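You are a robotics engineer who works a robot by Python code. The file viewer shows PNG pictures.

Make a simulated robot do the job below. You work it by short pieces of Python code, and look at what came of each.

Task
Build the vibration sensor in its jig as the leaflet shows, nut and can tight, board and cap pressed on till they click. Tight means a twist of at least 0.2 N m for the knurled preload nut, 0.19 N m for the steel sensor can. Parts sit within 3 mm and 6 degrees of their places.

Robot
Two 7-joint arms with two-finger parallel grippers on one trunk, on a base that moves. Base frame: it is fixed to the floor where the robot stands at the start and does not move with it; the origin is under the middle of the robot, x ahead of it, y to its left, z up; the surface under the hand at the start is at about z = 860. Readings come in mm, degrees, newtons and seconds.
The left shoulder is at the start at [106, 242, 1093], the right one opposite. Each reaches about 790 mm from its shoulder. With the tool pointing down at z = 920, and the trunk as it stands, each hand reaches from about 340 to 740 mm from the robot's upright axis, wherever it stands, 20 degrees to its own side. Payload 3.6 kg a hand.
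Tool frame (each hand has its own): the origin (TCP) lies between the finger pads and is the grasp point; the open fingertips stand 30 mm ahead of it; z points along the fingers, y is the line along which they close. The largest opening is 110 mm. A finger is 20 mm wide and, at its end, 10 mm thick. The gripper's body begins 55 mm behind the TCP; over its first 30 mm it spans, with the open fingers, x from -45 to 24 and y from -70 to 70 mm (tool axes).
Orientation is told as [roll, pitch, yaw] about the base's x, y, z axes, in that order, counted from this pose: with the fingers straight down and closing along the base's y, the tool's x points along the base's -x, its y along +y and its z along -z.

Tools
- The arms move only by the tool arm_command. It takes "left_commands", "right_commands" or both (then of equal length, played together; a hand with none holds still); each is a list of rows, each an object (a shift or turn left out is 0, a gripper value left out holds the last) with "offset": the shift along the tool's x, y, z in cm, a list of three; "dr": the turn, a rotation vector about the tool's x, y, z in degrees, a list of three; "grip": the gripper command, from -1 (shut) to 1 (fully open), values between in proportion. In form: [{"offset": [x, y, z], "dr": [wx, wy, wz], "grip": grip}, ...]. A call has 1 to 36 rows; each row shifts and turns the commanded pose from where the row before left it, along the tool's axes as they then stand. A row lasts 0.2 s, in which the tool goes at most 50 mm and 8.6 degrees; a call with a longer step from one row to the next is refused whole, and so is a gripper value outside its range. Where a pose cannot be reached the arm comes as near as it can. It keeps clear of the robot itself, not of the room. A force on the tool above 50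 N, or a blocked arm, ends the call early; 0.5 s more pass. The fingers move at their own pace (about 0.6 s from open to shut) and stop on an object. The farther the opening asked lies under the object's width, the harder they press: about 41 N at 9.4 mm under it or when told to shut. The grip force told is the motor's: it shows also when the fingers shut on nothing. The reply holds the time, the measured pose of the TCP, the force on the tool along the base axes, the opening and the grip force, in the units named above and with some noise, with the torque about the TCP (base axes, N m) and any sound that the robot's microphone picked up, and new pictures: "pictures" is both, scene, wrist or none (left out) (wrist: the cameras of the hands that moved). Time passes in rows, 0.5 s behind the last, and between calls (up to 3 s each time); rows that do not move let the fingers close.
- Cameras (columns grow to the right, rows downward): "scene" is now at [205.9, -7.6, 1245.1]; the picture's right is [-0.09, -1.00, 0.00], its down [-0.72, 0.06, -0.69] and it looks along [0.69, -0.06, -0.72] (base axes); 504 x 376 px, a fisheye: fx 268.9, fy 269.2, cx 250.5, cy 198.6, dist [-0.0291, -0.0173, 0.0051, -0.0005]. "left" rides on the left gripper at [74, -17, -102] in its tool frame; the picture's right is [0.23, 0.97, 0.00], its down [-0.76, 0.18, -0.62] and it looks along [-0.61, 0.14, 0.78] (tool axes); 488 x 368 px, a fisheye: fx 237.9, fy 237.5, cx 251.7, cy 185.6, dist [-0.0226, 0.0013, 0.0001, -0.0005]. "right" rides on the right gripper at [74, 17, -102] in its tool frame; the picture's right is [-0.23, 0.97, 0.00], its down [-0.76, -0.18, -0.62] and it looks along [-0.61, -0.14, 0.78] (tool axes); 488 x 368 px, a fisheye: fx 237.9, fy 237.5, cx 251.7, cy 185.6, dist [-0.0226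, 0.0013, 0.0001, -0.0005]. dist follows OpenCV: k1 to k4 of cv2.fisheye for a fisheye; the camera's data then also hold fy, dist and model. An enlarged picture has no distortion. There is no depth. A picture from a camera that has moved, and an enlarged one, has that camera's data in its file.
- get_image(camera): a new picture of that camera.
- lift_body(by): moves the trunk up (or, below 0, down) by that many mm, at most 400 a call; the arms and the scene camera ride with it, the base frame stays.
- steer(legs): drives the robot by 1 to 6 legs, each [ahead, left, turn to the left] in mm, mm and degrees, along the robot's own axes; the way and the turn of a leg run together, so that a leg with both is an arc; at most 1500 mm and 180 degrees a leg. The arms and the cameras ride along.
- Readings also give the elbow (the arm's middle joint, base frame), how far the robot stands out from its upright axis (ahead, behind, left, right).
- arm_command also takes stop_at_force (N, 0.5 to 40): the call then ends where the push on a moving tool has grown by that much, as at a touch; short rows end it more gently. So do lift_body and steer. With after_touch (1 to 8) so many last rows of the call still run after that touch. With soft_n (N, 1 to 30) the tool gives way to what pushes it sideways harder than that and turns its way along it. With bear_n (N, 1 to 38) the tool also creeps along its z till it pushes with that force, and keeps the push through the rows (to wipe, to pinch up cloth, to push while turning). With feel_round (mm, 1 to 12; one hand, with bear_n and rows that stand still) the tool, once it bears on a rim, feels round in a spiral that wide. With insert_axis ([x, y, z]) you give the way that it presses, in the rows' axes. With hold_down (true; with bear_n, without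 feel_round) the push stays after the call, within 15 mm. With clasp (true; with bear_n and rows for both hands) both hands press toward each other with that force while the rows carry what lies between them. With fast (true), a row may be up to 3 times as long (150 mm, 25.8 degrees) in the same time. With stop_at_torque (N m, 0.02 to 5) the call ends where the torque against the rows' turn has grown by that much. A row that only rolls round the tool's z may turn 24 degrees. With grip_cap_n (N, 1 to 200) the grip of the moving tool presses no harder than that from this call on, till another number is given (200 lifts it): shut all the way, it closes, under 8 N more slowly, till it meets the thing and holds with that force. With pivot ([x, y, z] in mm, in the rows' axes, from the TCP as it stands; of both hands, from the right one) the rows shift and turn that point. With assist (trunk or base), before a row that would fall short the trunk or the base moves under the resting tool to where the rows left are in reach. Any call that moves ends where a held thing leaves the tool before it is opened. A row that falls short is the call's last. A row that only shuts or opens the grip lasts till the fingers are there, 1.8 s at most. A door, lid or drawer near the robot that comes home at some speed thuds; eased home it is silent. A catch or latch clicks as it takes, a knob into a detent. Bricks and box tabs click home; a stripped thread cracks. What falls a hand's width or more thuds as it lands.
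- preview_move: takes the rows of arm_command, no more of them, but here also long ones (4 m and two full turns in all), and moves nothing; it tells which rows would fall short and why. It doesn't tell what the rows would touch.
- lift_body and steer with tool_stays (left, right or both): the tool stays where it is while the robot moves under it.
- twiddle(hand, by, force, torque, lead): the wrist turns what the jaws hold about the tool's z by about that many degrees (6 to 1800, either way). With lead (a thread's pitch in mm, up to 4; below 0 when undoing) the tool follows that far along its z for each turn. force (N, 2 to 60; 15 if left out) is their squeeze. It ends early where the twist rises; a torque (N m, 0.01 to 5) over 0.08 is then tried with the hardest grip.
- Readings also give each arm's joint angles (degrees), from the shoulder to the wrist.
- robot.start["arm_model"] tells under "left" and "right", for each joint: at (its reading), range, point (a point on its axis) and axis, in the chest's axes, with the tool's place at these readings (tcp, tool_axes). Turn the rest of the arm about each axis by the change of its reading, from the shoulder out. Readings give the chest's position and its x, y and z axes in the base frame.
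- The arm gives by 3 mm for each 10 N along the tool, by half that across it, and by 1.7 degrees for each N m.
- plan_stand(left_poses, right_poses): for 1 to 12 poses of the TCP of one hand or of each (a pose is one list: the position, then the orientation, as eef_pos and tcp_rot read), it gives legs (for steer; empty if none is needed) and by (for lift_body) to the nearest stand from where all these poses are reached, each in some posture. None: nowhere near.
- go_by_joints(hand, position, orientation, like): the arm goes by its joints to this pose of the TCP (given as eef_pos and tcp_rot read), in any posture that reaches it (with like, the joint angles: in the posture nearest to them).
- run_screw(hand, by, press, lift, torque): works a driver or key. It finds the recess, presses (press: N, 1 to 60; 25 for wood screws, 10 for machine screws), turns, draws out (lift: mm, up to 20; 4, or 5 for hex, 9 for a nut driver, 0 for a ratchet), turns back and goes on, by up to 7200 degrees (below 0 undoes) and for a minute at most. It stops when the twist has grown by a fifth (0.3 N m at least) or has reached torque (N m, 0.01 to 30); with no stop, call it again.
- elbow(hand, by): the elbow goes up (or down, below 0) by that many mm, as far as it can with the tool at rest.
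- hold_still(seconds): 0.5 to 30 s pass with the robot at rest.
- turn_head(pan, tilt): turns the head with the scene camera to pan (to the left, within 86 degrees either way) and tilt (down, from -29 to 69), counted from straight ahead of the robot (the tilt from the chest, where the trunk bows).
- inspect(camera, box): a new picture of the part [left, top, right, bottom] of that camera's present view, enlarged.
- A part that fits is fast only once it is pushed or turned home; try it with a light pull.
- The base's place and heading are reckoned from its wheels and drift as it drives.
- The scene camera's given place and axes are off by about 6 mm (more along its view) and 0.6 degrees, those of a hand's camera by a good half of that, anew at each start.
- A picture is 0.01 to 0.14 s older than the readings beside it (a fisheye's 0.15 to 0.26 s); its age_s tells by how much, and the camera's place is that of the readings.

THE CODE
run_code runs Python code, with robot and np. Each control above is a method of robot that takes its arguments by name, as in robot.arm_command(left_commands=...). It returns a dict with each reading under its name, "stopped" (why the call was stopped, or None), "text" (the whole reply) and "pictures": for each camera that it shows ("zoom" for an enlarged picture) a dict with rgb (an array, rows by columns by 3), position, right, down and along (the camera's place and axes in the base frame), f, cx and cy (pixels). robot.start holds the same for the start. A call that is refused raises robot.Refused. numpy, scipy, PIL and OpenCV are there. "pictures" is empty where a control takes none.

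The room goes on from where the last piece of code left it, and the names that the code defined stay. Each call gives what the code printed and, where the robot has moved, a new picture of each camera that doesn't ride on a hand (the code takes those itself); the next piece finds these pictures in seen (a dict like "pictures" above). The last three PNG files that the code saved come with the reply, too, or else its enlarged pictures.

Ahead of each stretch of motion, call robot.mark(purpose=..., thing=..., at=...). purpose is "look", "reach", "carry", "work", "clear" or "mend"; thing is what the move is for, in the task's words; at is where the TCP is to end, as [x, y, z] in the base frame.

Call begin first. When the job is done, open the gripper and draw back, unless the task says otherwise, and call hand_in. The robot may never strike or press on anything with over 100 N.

Request:
begin()

```text
The code runs in /workdir/runs/start0.
time_s: 0.0
left_eef_pos: [484.8, 298.5, 1134.9]
left_tcp_rot: [0.0, 0.0, 0.0]
left_force: [-0.2, -0.5, 0.7]
left_moment: [-0.01, -0.05, 0.01]
left_grip_width: 109.9
left_finger_force: 0.1
left_joint angles: [169.3, -23.5, 141.0, 95.0, -117.3, -96.4, -8.9]
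left_elbow: [248.0, 132.3, 1350.5]
right_eef_pos: [424.6, -108.6, 1117.2]
right_tcp_rot: [0.0, 0.1, 0.0]
right_force: [0.2, 0.4, -0.3]
right_moment: [-0.03, 0.04, -0.01]
right_grip_width: 110.0
right_finger_force: 0.1
right_joint angles: [140.0, 31.4, -92.8, 106.2, -96.2, 119.3, -144.4]
right_elbow: [331.6, -378.9, 1256.6]
trunk travel left (down, up): [-211.0, 553.0]
robot x, y, heading: [-0.3, -3.3, -0.1]
stands out: [532.0, 270.0, 369.0, 439.0]
chest position: [87.3, -0.9, 1098.0]
chest axes: [[0.9708, 0.0, -0.2397], [0.0, 1.0, 0.0], [0.2397, 0.0, 0.9708]]
head pan, tilt: [-5.1, 46.0]
at 0 s; pictures: scene
```

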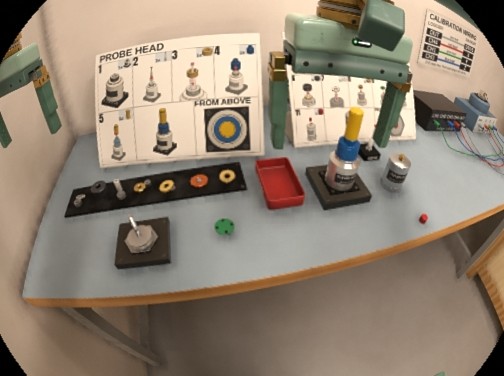

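```python
from PIL import Image
import cv2, json
print(robot.start.keys())
print(robot.start['arm_model'])
def save(p,name,scale=1):
    im=Image.fromarray(np.asarray(p['rgb']).astype(np.uint8))
    if scale!=1: im=im.resize((int(im.width*scale),int(im.height*scale)),Image.LANCZOS)
    im.save(name)
def zoom(cam,box,name):
    r=robot.inspect(camera=cam,box=box)
    p=r['pictures']['zoom']; save(p,name); return p
z1=zoom('scene',[85,25,275,175],'z1.png')
z2=zoom('scene',[275,50,425,160],'z2.png')
z3=zoom('scene',[55,150,255,280],'z3.png')
print({k:(v if k!='rgb' else v.shape) for k,v in z1.items()})
```

```text
dict_keys(['stopped', 'text', 'time_s', 'left_eef_pos', 'left_tcp_rot', 'left_force', 'left_moment', 'left_grip_width', 'left_finger_force', 'left_joint angles', 'left_elbow', 'right_eef_pos', 'right_tcp_rot', 'right_force', 'right_moment', 'right_grip_width', 'right_finger_force', 'right_joint angles', 'right_elbow', 'trunk travel left (down, up)', 'robot x, y, heading', 'stands out', 'chest position', 'chest axes', 'head pan, tilt', 'pictures', 'arm_model'])
{'left': {'at': [169.3, -23.49, 141.03, 94.95, -117.35, -96.4, -8.92], 'range': [[-66.0, 170.0], [-23.0, 147.0], [-147.0, 147.0], [2.0, 144.0], [-164.0, 164.0], [-164.0, 164.0], [-172.0, 172.0]], 'point': [[19.3, 173.7, 0.1], [19.3, 241.7, 0.1], [35.2, 204.4, 84.5], [95.9, 134.2, 284.3], [175.9, 180.2, 313.0], [331.2, 299.5, 317.7], [344.4, 299.5, 264.4]], 'axis': [[0.0, -1.0, 0.0], [-0.9827, 0.0, 0.1851], [-0.1698, 0.3985, -0.9013], [-0.5607, 0.7131, 0.4209], [-0.7927, -0.6091, -0.0242], [0.0105, -0.8554, 0.5179], [-0.2398, 0.0001, 0.9708]], 'slides': [False, False, False, False, False, False, False], 'tcp': [376.7, 299.5, 133.3], 'tool_axes': [[-0.9708, -0.0001, -0.2398], [-0.0001, 1.0, -0.0001], [0.2398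, -0.0001, -0.9708]]}, 'right': {'at': [140.02, 31.37, -92.76, 106.2, -96.25, 119.33, -144.41], 'range': [[-66.0, 170.0], [-23.0, 147.0], [-147.0, 147.0], [2.0, 144.0], [-164.0, 164.0], [-164.0, 164.0], [-172.0, 172.0]], 'point': [[19.3, -173.6, 0.2], [19.3, -241.7, 0.2], [70.6, -290.4, 61.4], [201.1, -379.2, 215.1], [238.2, -298.0, 252.1], [278.0, -109.1, 285.5], [291.1, -109.2, 232.1]], 'axis': [[0.0, -1.0, 0.0], [0.7666, 0.0, -0.6421], [0.5482, -0.5205, 0.6546], [-0.7496, 0.0412, 0.6606], [0.2031, 0.9642, 0.1704], [-0.37, 0.7038, -0.6064], [0.2391, -0.0002, -0.971]], 'slides': [False, False, False, False, False, False, False], 'tcp': [323.4, -109.2, 101.0], 'tool_axes': [[-0.971, -0.0005, -0.2391], [-0.0004, 1.0, -0.0004], [0.2391, -0.0002, -0.971]]}}
{'position': array([ 205.9,   -7.6, 1245.1]), 'right': array([-0.0895, -0.996 ,  0.    ]), 'down': array([-0.7175,  0.0645, -0.6936]), 'along': array([ 0.6908, -0.0621, -0.7204]), 'f': 493.3, 'cx': 450.2, 'cy': 509.5, 'age_s': 0.185, 'rgb': (504, 504, 3)}
at 0 s; pictures: z1.png, z2.png, z3.png
```

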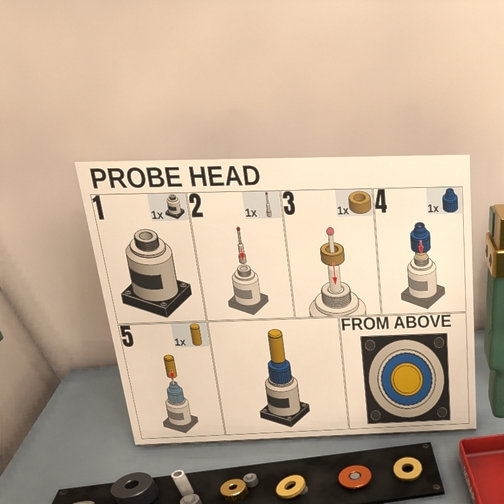

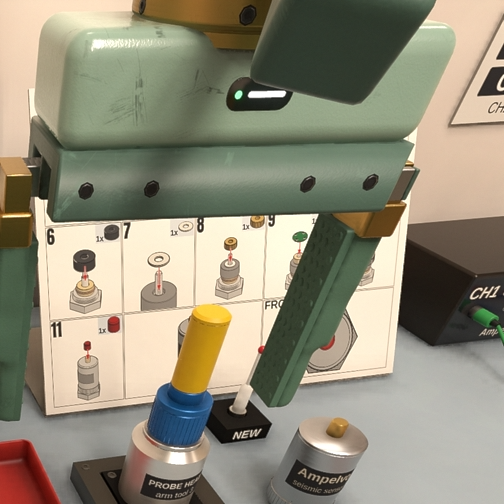

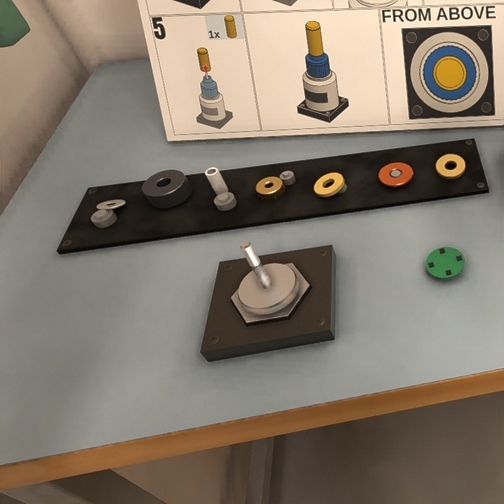

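```python
R=robot.get_image(camera='right')['pictures']['right']; save(R,'r.png',2)
L=robot.get_image(camera='left')['pictures']['left']; save(L,'l.png',2)
S=robot.get_image(camera='scene')['pictures']['scene']; save(S,'s.png',2)
for p in (R,L,S): print({k:(v if k!='rgb' else v.shape) for k,v in p.items()})
```

```text
{'position': array([ 351.6,  -93.1, 1218.7]), 'right': array([ 2.264e-01,  9.741e-01, -3.000e-04]), 'down': array([ 0.7623, -0.1771,  0.6226]), 'along': array([ 0.6063, -0.1411, -0.7826]), 'f': 237.9, 'cx': 251.7, 'cy': 185.6, 'fy': 237.5, 'dist': array([-0.0226,  0.0013,  0.0001, -0.0005]), 'model': 'fisheye', 'age_s': 0.222, 'rgb': (368, 488, 3)}
{'position': array([ 411.9,  282.6, 1237.4]), 'right': array([-0.2286,  0.9735, -0.0016]), 'down': array([0.7615, 0.1799, 0.6227]), 'along': array([ 0.6065,  0.1411, -0.7825]), 'f': 237.9, 'cx': 251.7, 'cy': 185.6, 'fy': 237.5, 'dist': array([-0.0226,  0.0013,  0.0001, -0.0005]), 'model': 'fisheye', 'age_s': 0.248, 'rgb': (368, 488, 3)}
{'position': array([ 205.9,   -7.6, 1245.1]), 'right': array([-0.0895, -0.996 ,  0.    ]), 'down': array([-0.7175,  0.0645, -0.6936]), 'along': array([ 0.6908, -0.0621, -0.7204]), 'f': 268.9, 'cx': 250.5, 'cy': 198.6, 'fy': 269.2, 'dist': array([-0.0291, -0.0173,  0.0051, -0.0005]), 'model': 'fisheye', 'age_s': 0.185, 'rgb': (376, 504, 3)}
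at 0 s; pictures: r.png, l.png, s.png
```

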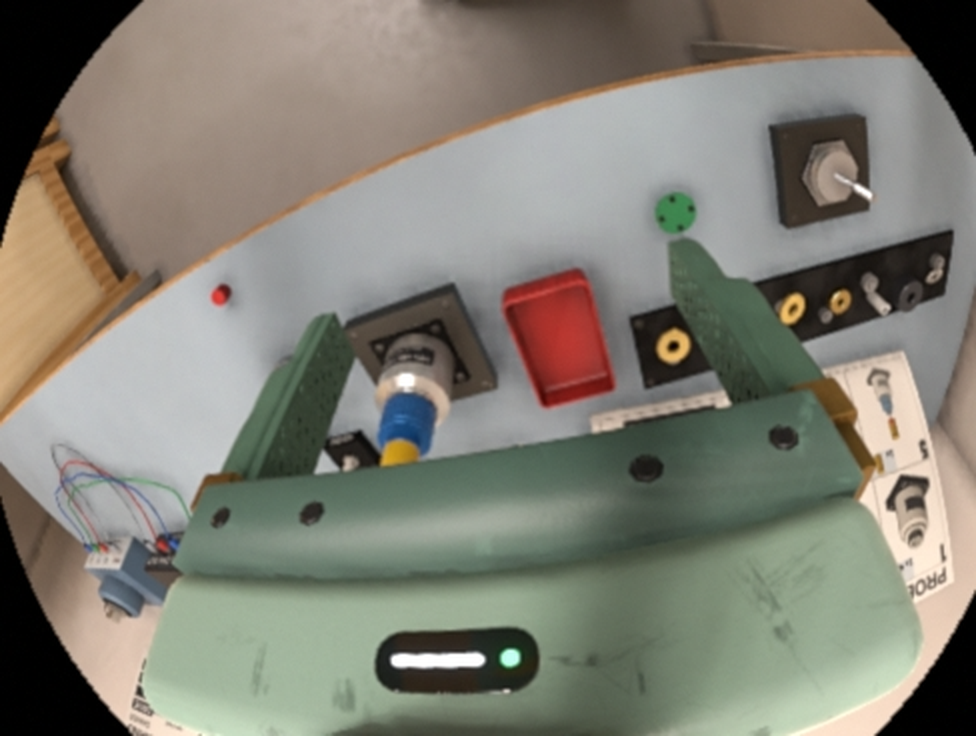

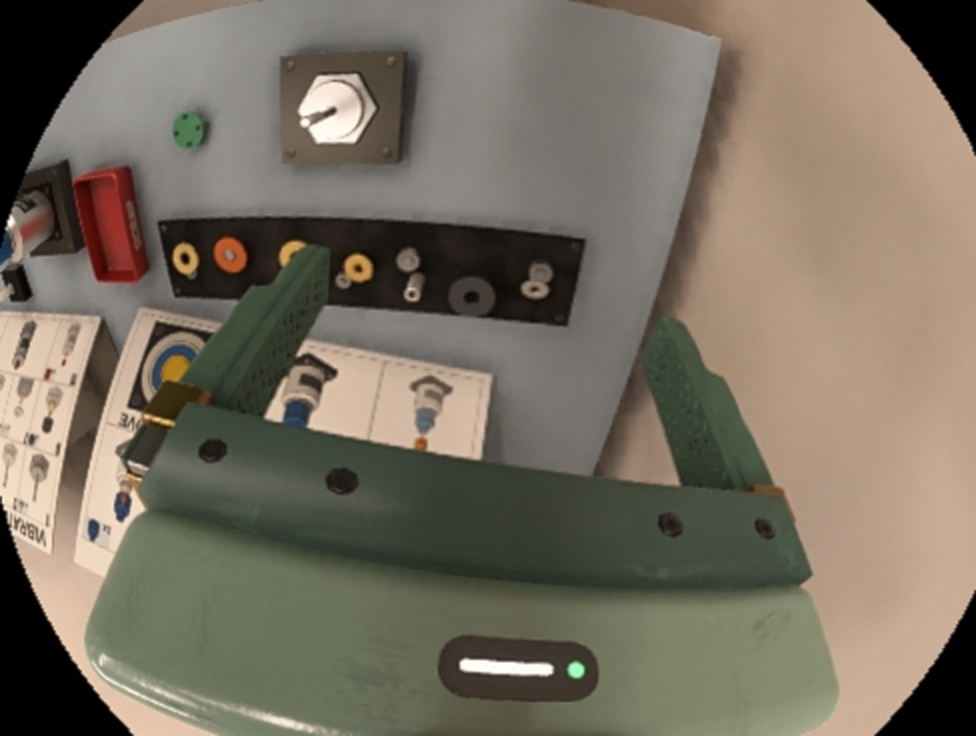

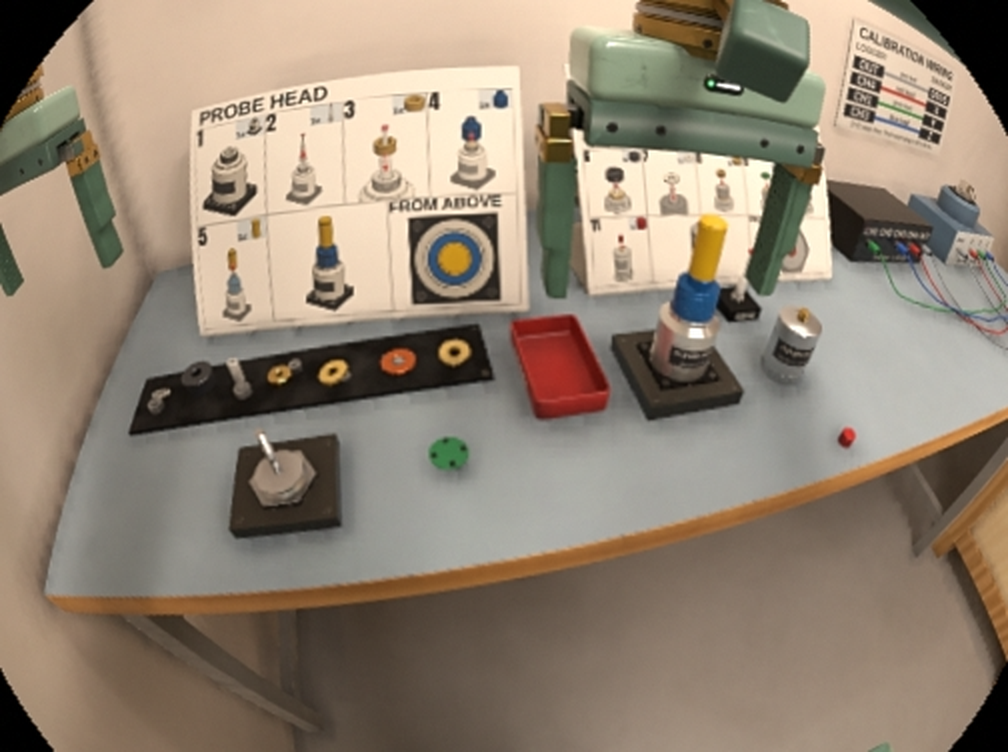

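```python
zl1=zoom('left',[130,15,220,95],'z1.png')
zl2=zoom('left',[75,95,190,170],'z2.png')
zl3=zoom('left',[190,95,300,175],'z3.png')
```

```text
at 0 s; pictures: z1.png, z2.png, z3.png
```

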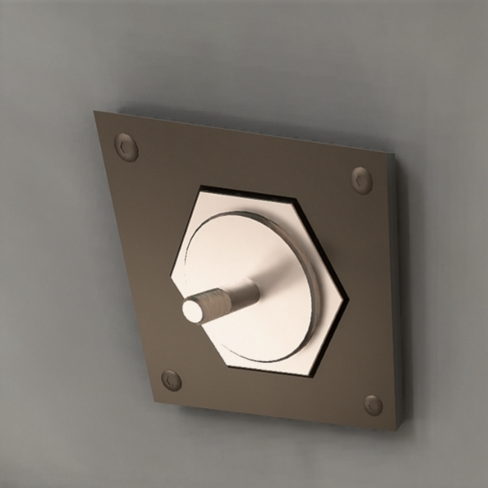

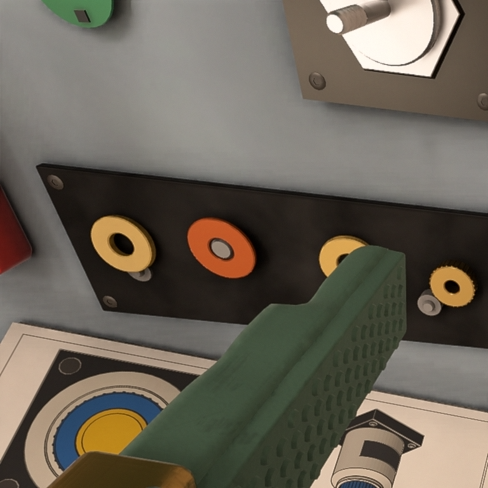

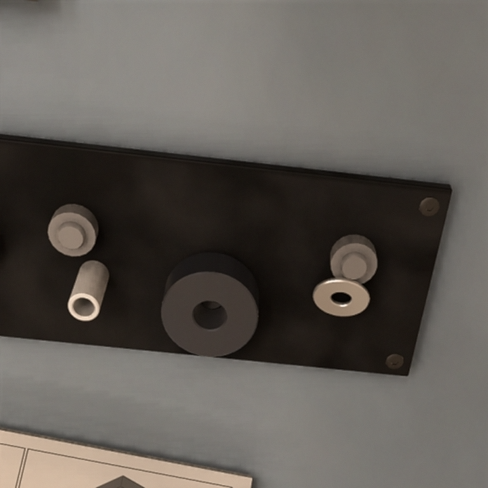

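```python
zs1=zoom('scene',[62,160,146,230],'z1.png')
zs2=zoom('scene',[150,150,245,245],'z2.png')
zs3=zoom('scene',[105,200,185,280],'z3.png')
```

```text
at 0 s; pictures: z1.png, z2.png, z3.png
```

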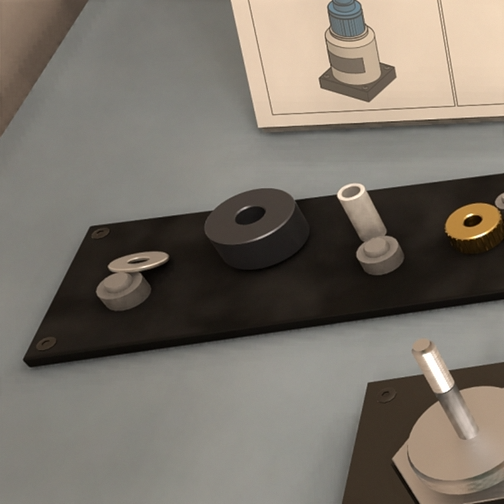

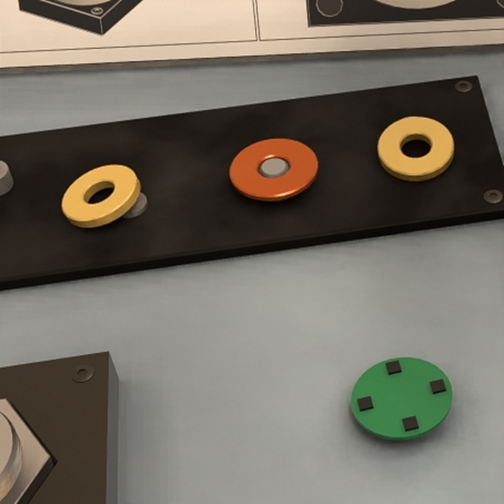

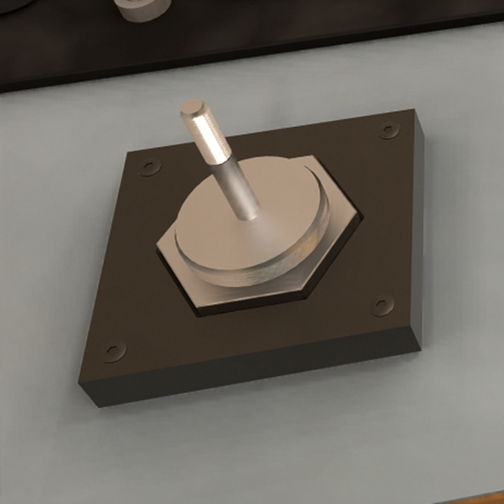

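```python
def ray(p,u,v):
    x=(u-p['cx'])/p['f']; y=(v-p['cy'])/p.get('fy',p['f'])
    if p.get('model')=='fisheye':
        td=np.hypot(x,y); k=p['dist']; t=td
        for _ in range(20):
            t=td/(1+k[0]*t**2+k[1]*t**4+k[2]*t**6+k[3]*t**8)
        s=np.sin(t)/max(td,1e-12); d=np.array([x*s,y*s,np.cos(t)])
    else: d=np.array([x,y,1.]); d/=np.linalg.norm(d)
    w=d[0]*np.array(p['right'])+d[1]*np.array(p['down'])+d[2]*np.array(p['along'])
    return np.array(p['position'],float), w/np.linalg.norm(w)
def onz(p,u,v,z):
    o,d=ray(p,u,v); return o+d*(z-o[2])/d[2]
def proj(p,X):
    X=np.asarray(X,float)-p['position']
    x=X@p['right']; y=X@p['down']; z=X@p['along']
    if p.get('model')=='fisheye':
        r=np.hypot(x,y); t=np.arctan2(r,z); k=p['dist']
        td=t*(1+k[0]*t**2+k[1]*t**4+k[2]*t**6+k[3]*t**8); s=td/np.maximum(r,1e-12)
    else: s=1/z
    return np.stack([p['cx']+p['f']*x*s, p['cy']+p.get('fy',p['f'])*y*s],-1)
def tri(*obs):
    A=np.zeros((3,3)); b=np.zeros(3); rs=[ray(*o) for o in obs]
    for o,d in rs:
        M=np.eye(3)-np.outer(d,d); A+=M; b+=M@o
    X=np.linalg.solve(A,b)
    return X,[round(float(np.linalg.norm(np.cross(X-o,d))),2) for o,d in rs]
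np.set_printoptions(precision=2,suppress=True,linewidth=160)
print('stud top',tri((zl1,192,311),(zs3,193,107)))
print('stud foot',tri((zl1,250,290),(zs3,249,213)))
print('jig screws',tri((zl1,126,147),(zs3,382,306)),tri((zl1,362,180),(zs3,114,351)),tri((zl1,171,380),(zs3,388,131)),tri((zl1,373,405),(zs3,150,167)))
print('orange',tri((zl2,221,249),(zs2,273,167)))
print('yellowR',tri((zl2,122,244),(zs2,415,145)))
print('nut',tri((zl2,451,287),(zs1,472,220)))
print('sleeve',tri((zl3,83,306),(zs1,351,191)))
print('mass',tri((zl3,209,314),(zs1,250,214)))
print('washer',tri((zl3,341,297),(zs1,138,261)))
print('can',onz(S,392,187,860),'cap',onz(S,423,221,860),'board',onz(zs2,401,397,870))
zl4=zoom('left',[0,150,70,285],'z1.png')
Image.open('z1.png').rotate(180).resize((976,976),Image.LANCZOS).save('z1.png')
zs4=zoom('scene',[370,140,440,235],'z2.png')
```

```text
stud top (array([475.9 , 163.78, 938.65]), [2.81, 2.81])
stud foot (array([475.25, 164.17, 884.34]), [2.98, 2.98])
jig screws (array([443.16, 118.71, 872.16]), [2.78, 2.78]) (array([433.52, 200.86, 873.1 ]), [3.04, 3.04]) (array([517.18, 127.24, 871.81]), [2.93, 2.93]) (array([507.57, 209.24, 872.44]), [3.11, 3.11])
orange (array([622.77,  63.97, 870.7 ]), [3.21, 3.21])
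yellowR (array([635.51,   4.93, 866.59]), [3.55, 3.55])
nut (array([615.73, 196.06, 872.03]), [3.26, 3.26])
sleeve (array([621.52, 249.44, 890.16]), [3.59, 3.59])
mass (array([618.24, 299.77, 882.05]), [3.81, 3.81])
washer (array([604.5 , 353.45, 868.83]), [3.49, 3.49])
can [ 583.   -372.48  860.  ] cap [ 474.84 -406.51  860.  ] board [501.3   12.29 870.  ]
at 0 s; pictures: z1.png, z2.png
```

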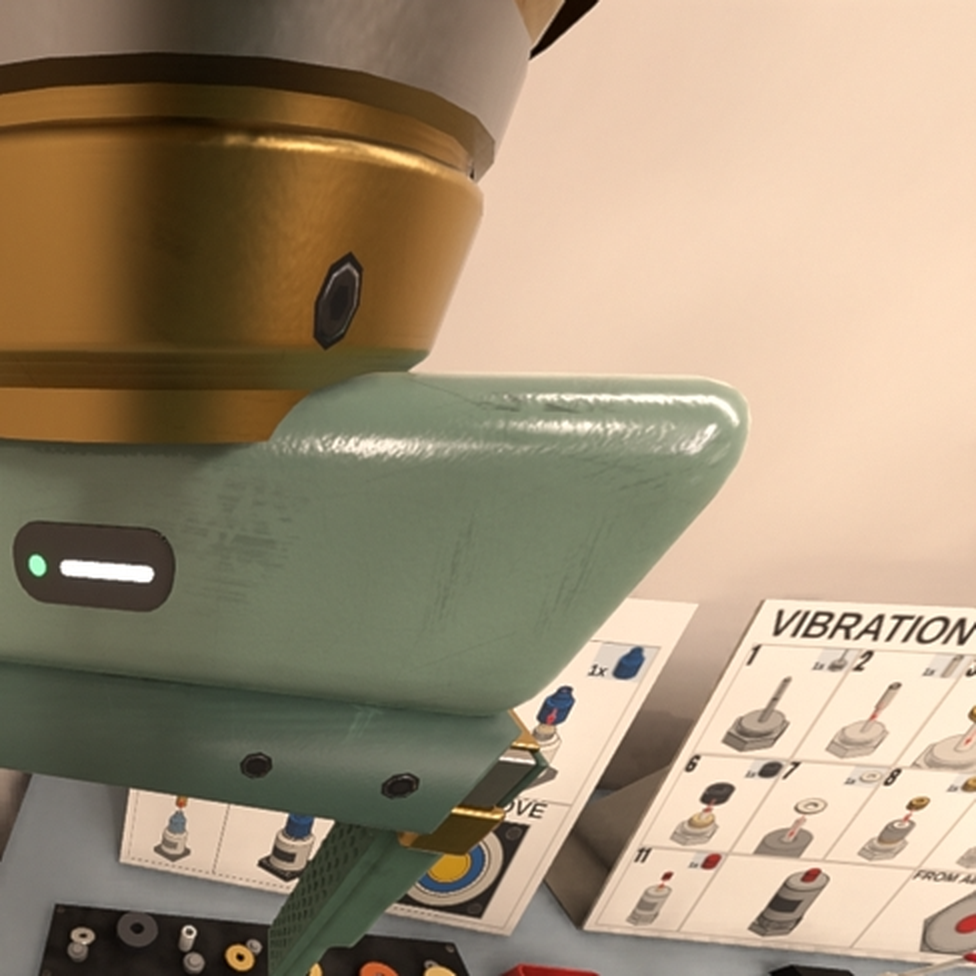

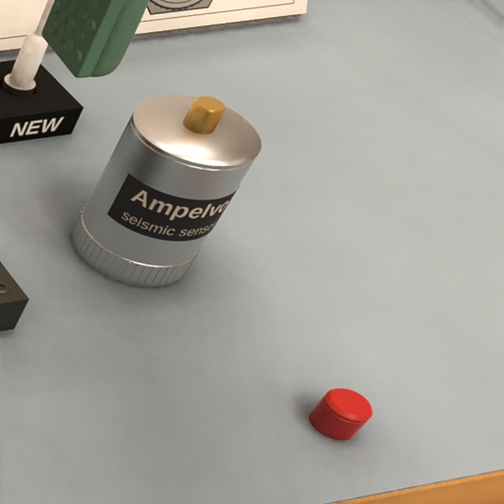

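```python
from scipy.spatial.transform import Rotation as Rot, Slerp
R0=np.diag([-1.,1,-1])
def RM(rpy): return Rot.from_euler('xyz',rpy,degrees=True).as_matrix()@R0
def RPY(R): return Rot.from_matrix(R@R0).as_euler('xyz',degrees=True)
st=dict(robot.start)
def upd(r):
    for k,v in r.items():
        if k not in('pictures',): st[k]=v
    return r
def pose(h): return np.array(st[h+'_eef_pos'],float), RM(st[h+'_tcp_rot'])
def G(w): return float(np.clip(w/55.-1,-1,1))
def rows_from(p0,Ra,poses,grips=None):
    rows=[];p=p0.copy();R=Ra.copy()
    for i,(q,Q) in enumerate(poses):
        row={'offset':[float(x) for x in R.T@(q-p)/10],'dr':[float(x) for x in Rot.from_matrix(R.T@Q).as_rotvec(degrees=True)]}
        if grips is not None and grips[i] is not None: row['grip']=G(grips[i])
        rows.append(row);p=q;R=Q
    return rows
def plan(h,wps,step=40,rstep=7.5,grip=None,blend=0,ease=True,start=None):
    # wps: list of (pos,rpy or None); returns rows on an eased, corner-rounded path
    p0,Ra=pose(h) if start is None else start
    P=[p0];Rs=[Ra]
    for q,o in wps:
        P.append(np.array(q,float)); Rs.append(Rs[-1] if o is None else (RM(o) if np.ndim(o)==1 else o))
    seg=[max(np.linalg.norm(P[i+1]-P[i])/step, np.degrees(Rot.from_matrix(Rs[i].T@Rs[i+1]).magnitude())/rstep,1e-4) for i in range(len(P)-1)]
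    T=np.r_[0,np.cumsum(seg)]; sl=Slerp(T,Rot.from_matrix(np.array(Rs))); P=np.array(P)
    def lin(t): return np.array([np.interp(t,T,P[:,k]) for k in range(3)])
    def at(t):
        for i in range(1,len(P)-1):
            b=min(blend/step,seg[i-1]/2,seg[i]/2)
            if b>0 and abs(t-T[i])<b:
                s=(t-T[i]+b)/(2*b); return (1-s)**2*lin(T[i]-b)+2*s*(1-s)*P[i]+s*s*lin(T[i]+b)
        return lin(t)
    n=max(1,int(np.ceil(T[-1]-1e-6)))
    while True:
        w=np.ones(n)
        if ease and n>=3: w[0]=.55;w[-1]=.45
        if T[-1]/w.sum()<=1.0001: break
        n+=1
    ts=np.minimum(np.cumsum(w)/w.sum()*T[-1],T[-1])
    poses=[(at(t),sl(t).as_matrix()) for t in ts]
    return rows_from(p0,Ra,poses,[grip]*n)
def show(h):
    print(h,'t',st['time_s'],'pos',st[h+'_eef_pos'],'rot',st[h+'_tcp_rot'],'F',st[h+'_force'],'M',st[h+'_moment'],'w',st[h+'_grip_width'],'ff',st[h+'_finger_force'],'stopped',st['stopped'])
    for l in st['text'].split('\n'):
        if not any(l.startswith(k) for k in ('left_','right_','time_s','trunk travel','robot x','stands out','chest','head pan')): print('   >',l)
def run(h,rows,**kw):
    r=upd(robot.arm_command(**{h+'_commands':rows},**kw)); show(h); return r
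def move(h,wps,step=40,rstep=7.5,grip=None,blend=0,**kw):
    return run(h,plan(h,wps,step,rstep,grip,blend),**kw)
def prev(h,rows):
    r=robot.preview_move(**{h+'_commands':rows}); print(r['text']); return r
rows=plan('right',[([470,-380,1110],[0,0,0])])
prev('right',rows)
robot.mark(purpose='look',thing='leaflet',at=[470,-380,1110])
run('right',rows)
zf=zoom('scene',[275,25,425,155],'z1.png')
Image.open('z1.png').resize((1008,1008),Image.LANCZOS).save('z1.png')
```

```text
right hand would fall short: row 6, 7, 8 (row 6: joint 1, 7 at its end (1 is at the shoulder); short by 40.0 mm and 1.0 degrees; another posture of the arm reaches the last pose; with assist the robot looks for a place from which the rows are in reach)
right t 2.3 pos [452.6, -279.6, 1113.6] rot [0.0, 0.1, 0.0] F [-0.1, 0.5, 0.0] M [0.02, 0.03, -0.03] w 110.0 ff 0.0 stopped None
   > right hand out of reach, approached as far as the arm can: row 5 (row 5: joint 7 at its end (1 is at the shoulder); short by 4.0 mm and 0.0 degrees)
   > right joints allow a turn about the tool's z of: [340.0, 0.0]
at 2 s; pictures: scene, z1.png
```

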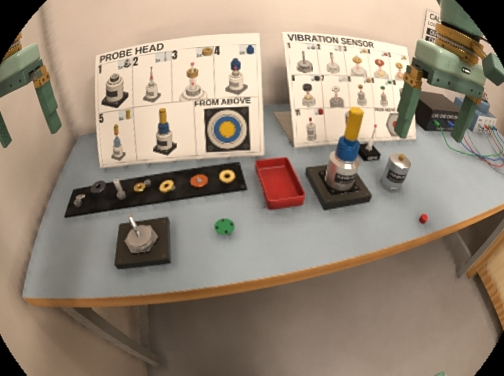

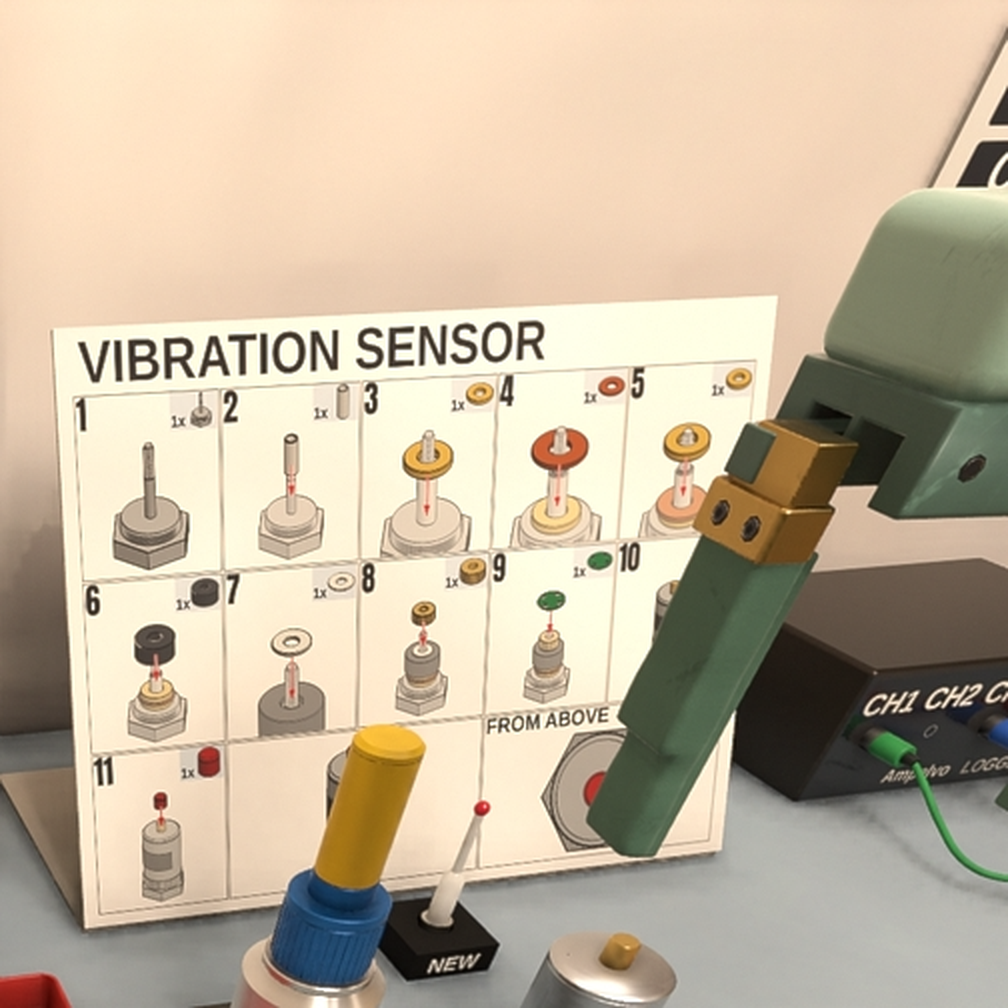

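```python
def zoom(cam,box,name,scale=2,rot=False):
    r=robot.inspect(camera=cam,box=[int(round(b)) for b in box])
    p=r['pictures']['zoom']
    if name: save(p,name,scale)
    return p
zoom('scene',[288,42,348,108],'z1.png')
zoom('scene',[343,45,408,110],'z2.png')
zoom('scene',[360,78,402,112],'z3.png')
print(st['text'])
```

```text
time_s: 2.3
left_eef_pos: [485.3, 298.4, 1134.9]
left_tcp_rot: [0.0, 0.1, 0.0]
left_force: [-0.2, -0.7, 0.6]
left_moment: [0.01, 0.01, 0.03]
left_grip_width: 109.9
left_finger_force: 0.0
left_joint angles: [169.2, -23.5, 141.0, 94.9, -117.3, -96.5, -8.9]
left_elbow: [248.0, 132.3, 1350.5]
right_eef_pos: [452.6, -279.6, 1113.6]
right_tcp_rot: [0.0, 0.1, 0.0]
right_force: [-0.1, 0.5, 0.0]
right_moment: [0.02, 0.03, -0.03]
right_grip_width: 110.0
right_finger_force: 0.0
right_joint angles: [162.9, 49.9, -127.1, 106.0, -91.4, 114.0, -172.8]
right_elbow: [230.4, -463.7, 1270.0]
right hand out of reach, approached as far as the arm can: row 5 (row 5: joint 7 at its end (1 is at the shoulder); short by 4.0 mm and 0.0 degrees)
right joints allow a turn about the tool's z of: [340.0, 0.0]
trunk travel left (down, up): [-211.0, 553.0]
robot x, y, heading: [-0.3, -3.3, -0.1]
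stands out: [533.0, 270.0, 369.0, 543.0]
chest position: [87.3, -1.1, 1097.9]
chest axes: [[0.9708, 0.0, -0.2398], [0.0001, 1.0, 0.0001], [0.2398, -0.0001, 0.9708]]
head pan, tilt: [-5.1, 46.0]
at 2 s; pictures: z1.png, z2.png, z3.png
```

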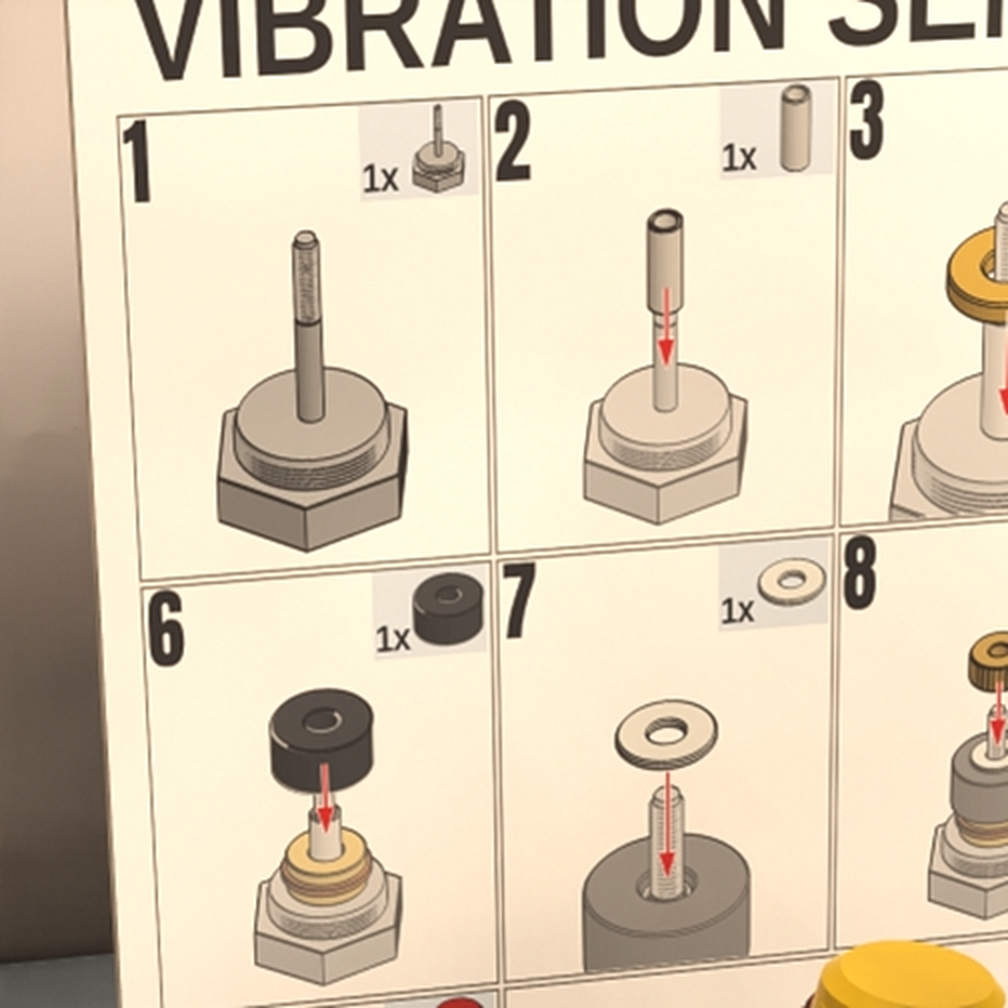

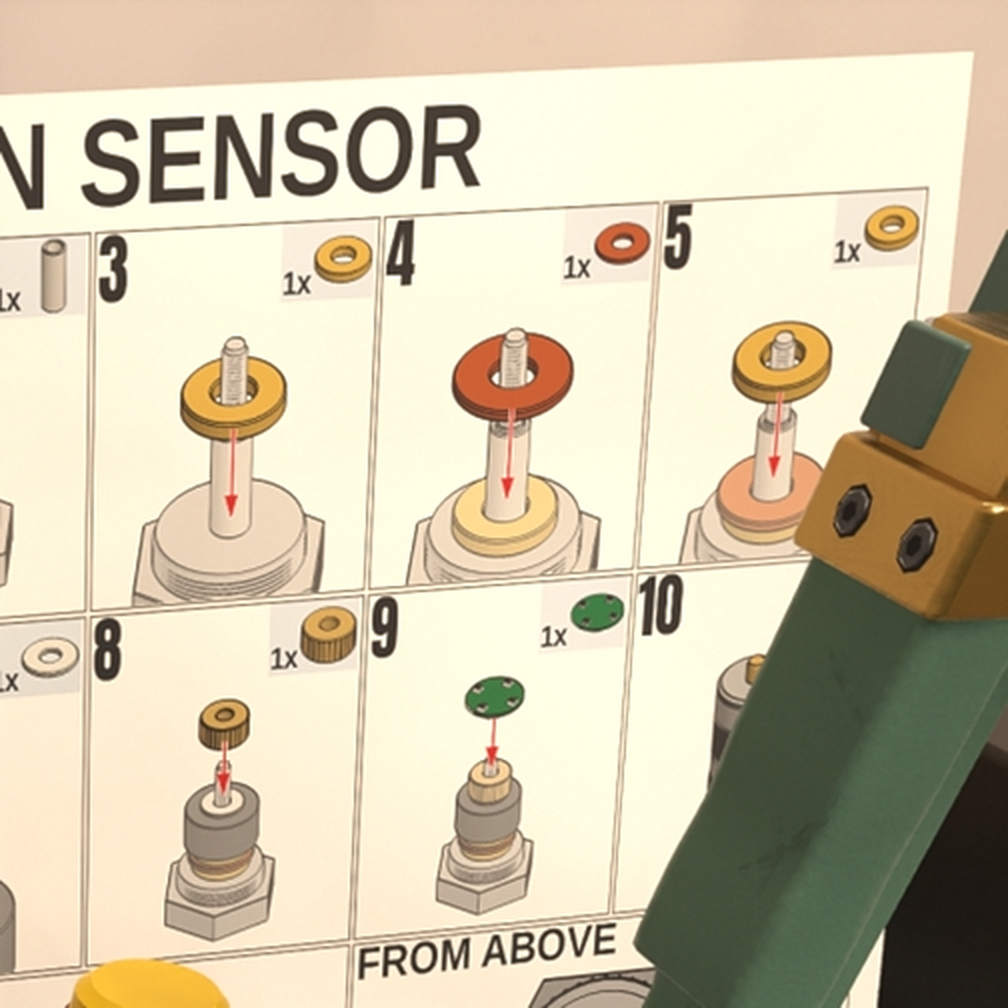

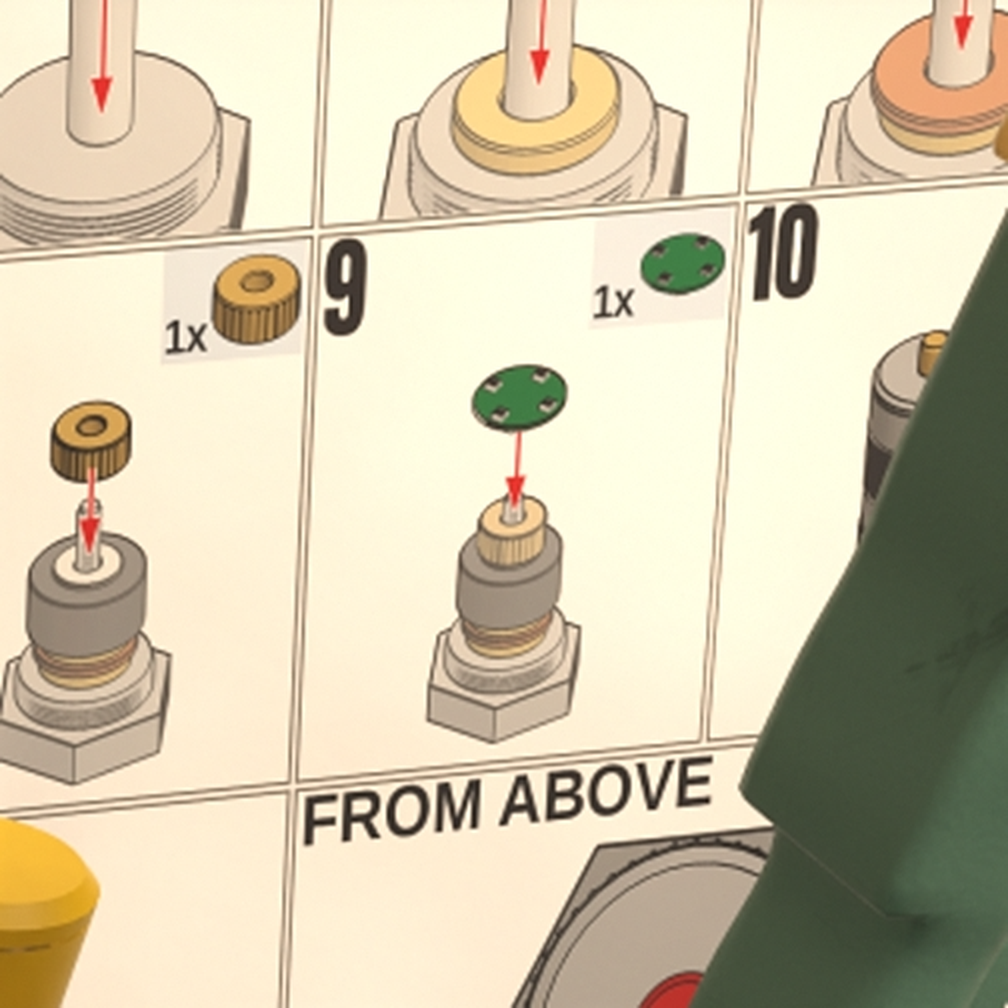

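```python
import time
def camnow(cam): return robot.get_image(camera=cam)['pictures'][cam]
for i in range(3):
    p=camnow('left'); print(p['position'],p['right']*100,p['along']*100)
print(L['position'],L['right']*100)
def zat(cam,X,half=30,name=None,full=None,scale=2):
    full=full or camnow(cam); u,v=proj(full,X); H,W=full['rgb'].shape[:2]
    u=np.clip(u,half,W-half); v=np.clip(v,half,H-half)
    return zoom(cam,[u-half,v-half,u+half,v+half],name,scale)
def mont(ps,name,cols=2,sz=504):
    rows=int(np.ceil(len(ps)/cols)); im=Image.new('RGB',(cols*sz,rows*sz))
    for i,p in enumerate(ps):
        a=Image.fromarray(np.asarray(p['rgb'] if isinstance(p,dict) else p).astype(np.uint8)); im.paste(a,((i%cols)*sz,(i//cols)*sz))
    im.save(name)
t=time.time()
a=[zat('scene',[604,353,869],16),zat('left',[604,353,869],16),zat('scene',[610,140,869],16),zat('right',[610,140,869],16)]
print(time.time()-t,[q['f'] for q in a])
mont(a,'z1.png')
b=[zat('scene',[635,5,867],16),zat('right',[635,5,867],16),zat('right',[604,353,869],16),zat('right',[501,12,870],20)]
mont(b,'z2.png')
```

```text
[ 412.4  282.5 1237.5] [-22.86  97.35  -0.13] [ 60.6   14.12 -78.28]
[ 412.4  282.5 1237.5] [-22.86  97.35  -0.13] [ 60.6   14.12 -78.28]
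[ 412.4  282.5 1237.5] [-22.86  97.35  -0.13] [ 60.6   14.12 -78.28]
[ 411.9  282.6 1237.4] [-22.86  97.35  -0.16]
3.8761749267578125 [1880.2, 1820.5, 1880.2, 1152.8]
at 2 s; pictures: z1.png, z2.png
```

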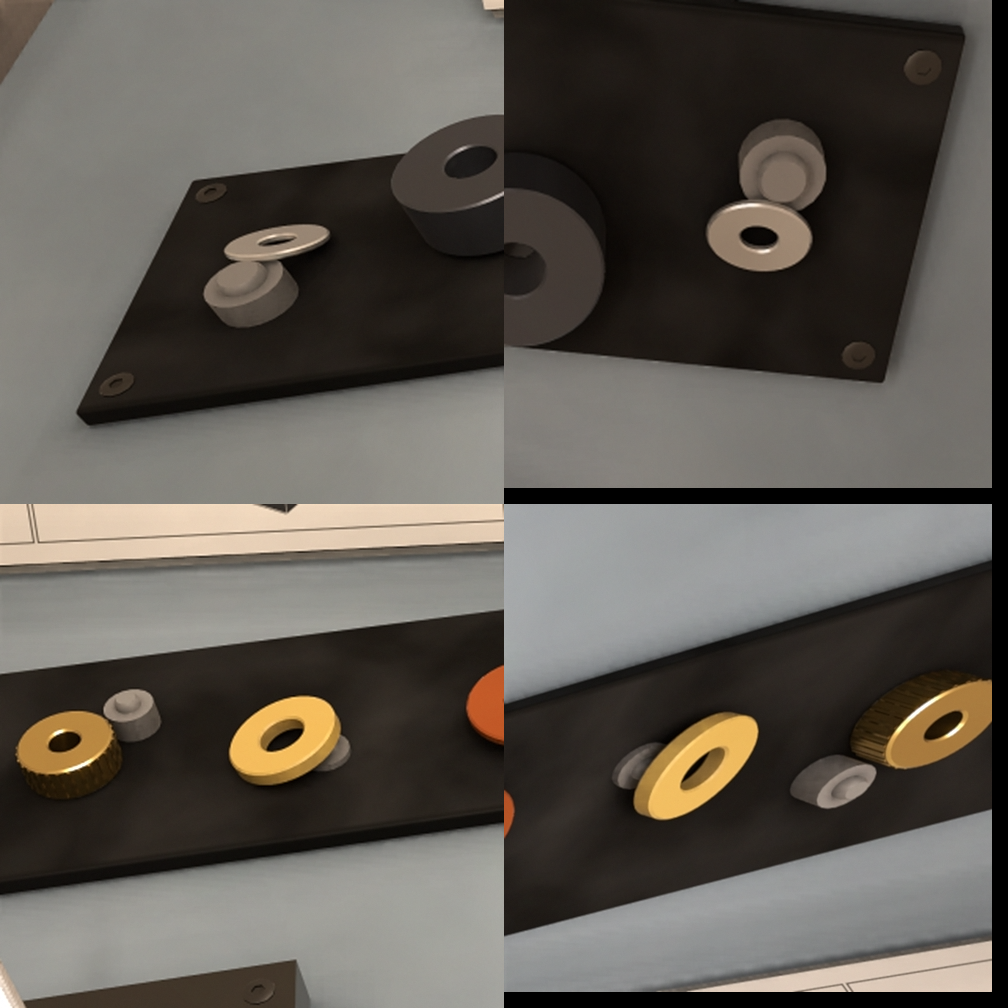

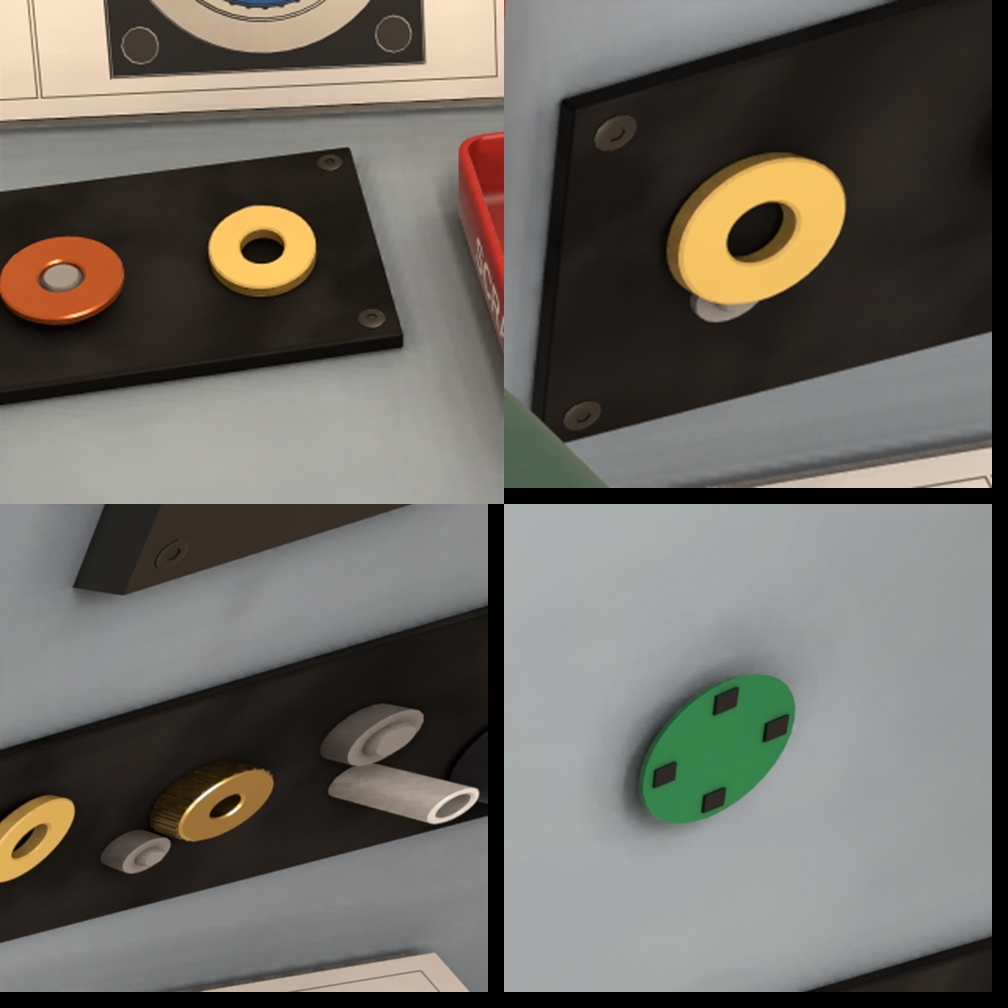

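```python
def T2B(h,X):
    p,R=pose(h); return p+np.asarray(X,float)@R.T
fa=[zat('left',T2B('left',[0,-55,22]),40),zat('left',T2B('left',[0,55,22]),40),zat('scene',T2B('right',[0,55,20]),22),zat('scene',T2B('left',[0,-55,20]),22)]
for p,h,y in zip(fa,['left','left','right','left'],[-55,55,55,-55]):
    im=np.ascontiguousarray(p['rgb'].astype(np.uint8)).copy()
    pts=proj(p,T2B(h,[[10,y,0],[10,y,30],[-10,y,30],[-10,y,0]]))
    cv2.polylines(im,[np.round(pts*16).astype(np.int32)],True,(255,0,0),1,cv2.LINE_AA,4); p['ov']=im
mont([p['ov'] for p in fa],'z1.png')
AM=robot.start['arm_model']
def fk(h,q,chest=None):
    m=AM[h]; R=np.eye(3); t=np.zeros(3); pts=[]
    for i in range(7):
        a=np.array(m['axis'][i]); a/=np.linalg.norm(a); c=np.array(m['point'][i])
        pts.append(R@c+t)
        Ri=Rot.from_rotvec(a*np.radians(q[i]-m['at'][i])).as_matrix()
        t=t+R@(c-Ri@c); R=R@Ri
    C=np.array(st['chest axes']).T; c0=np.array(st['chest position']) if chest is None else chest
    return c0+C@(R@np.array(m['tcp'])+t), C@R@np.array(m['tool_axes']).T, [c0+C@x for x in pts]
for h in('left','right'):
    p,R,pts=fk(h,st[h+'_joint angles']); print(p,RPY(R),np.array(pts))
```

```text
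[ 485.07  298.31 1136.65] [-0.01  0.11 -0.03] [[ 106.08  172.6  1093.39]
 [ 106.08  240.6  1093.39]
 [ 141.89  203.28 1171.44]
 [ 249.02  133.03 1350.66]
 [ 333.59  179.01 1359.3 ]
 [ 485.47  298.32 1326.58]
 [ 485.4   298.32 1271.67]]
[ 453.01 -281.08 1114.3 ] [-0.08  0.1   0.08] [[ 106.07 -174.7  1093.45]
 [ 106.06 -242.8  1093.44]
 [ 137.05 -314.36 1145.08]
 [ 233.57 -466.41 1271.97]
 [ 314.74 -418.81 1293.98]
 [ 453.39 -280.77 1304.3 ]
 [ 453.21 -280.91 1249.31]]
at 2 s; pictures: z1.png
```

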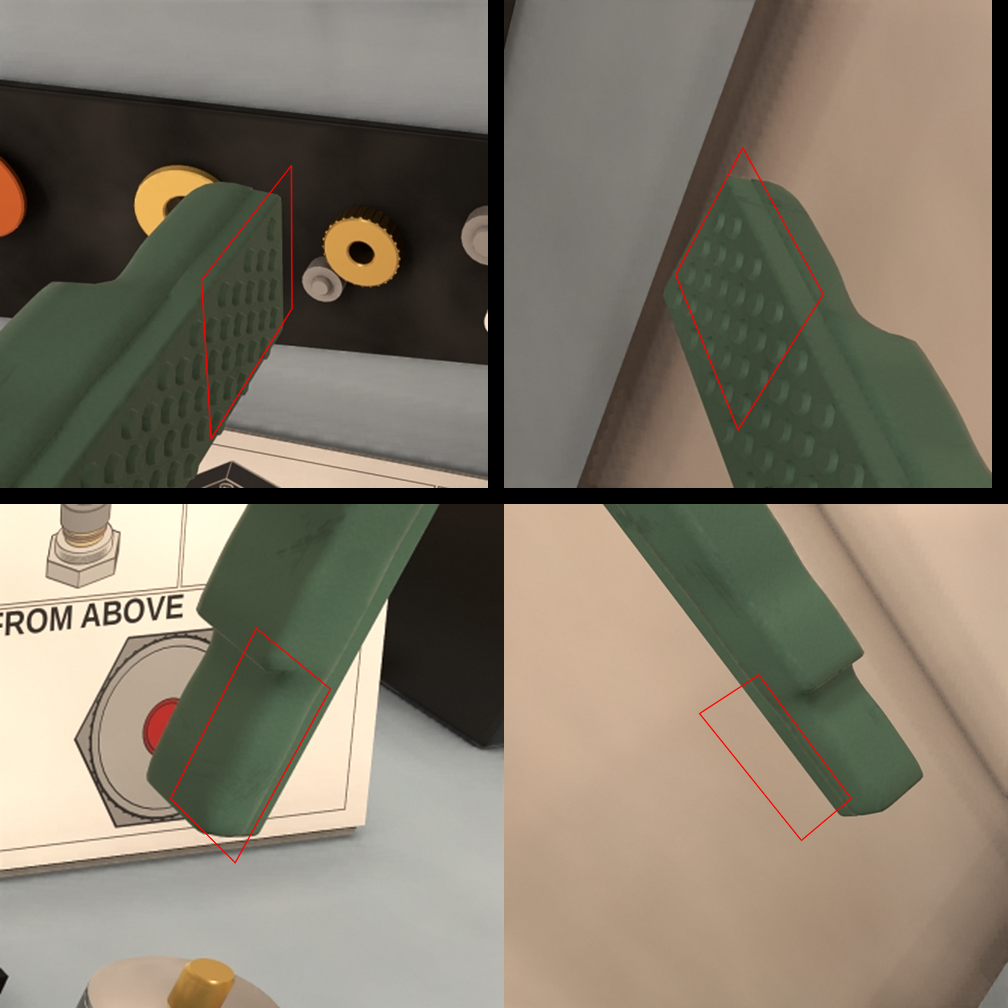

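```python
V={}
def view(name,cam,X,half=30):
    p=zat(cam,X,half); p['cam']=cam; p['t']=st['time_s']; p['name']=name
    p['pose']={h:pose(h) for h in('left','right')}; p['w']={h:st[h+'_grip_width'] for h in('left','right')}
    V[name]=p; return p
def grid(p,s=2,step=20):
    im=cv2.resize(np.ascontiguousarray(p['rgb'].astype(np.uint8)),None,fx=s,fy=s,interpolation=cv2.INTER_CUBIC)
    im=(255*(im/255.)**0.7).astype(np.uint8)
    return im
view('s_jig','scene',[475,164,890],30); view('l_jig','left',[475,164,880],34); view('r_jig','right',[475,164,885],20)
for n,f in(('s_jig','z1.png'),('l_jig','z2.png'),('r_jig','z3.png')):
    Image.fromarray(grid(V[n])).save(f); print(V[n]['f'])
```

```text
1725.4
937.6
303.5
at 2 s; pictures: z1.png, z2.png, z3.png
```

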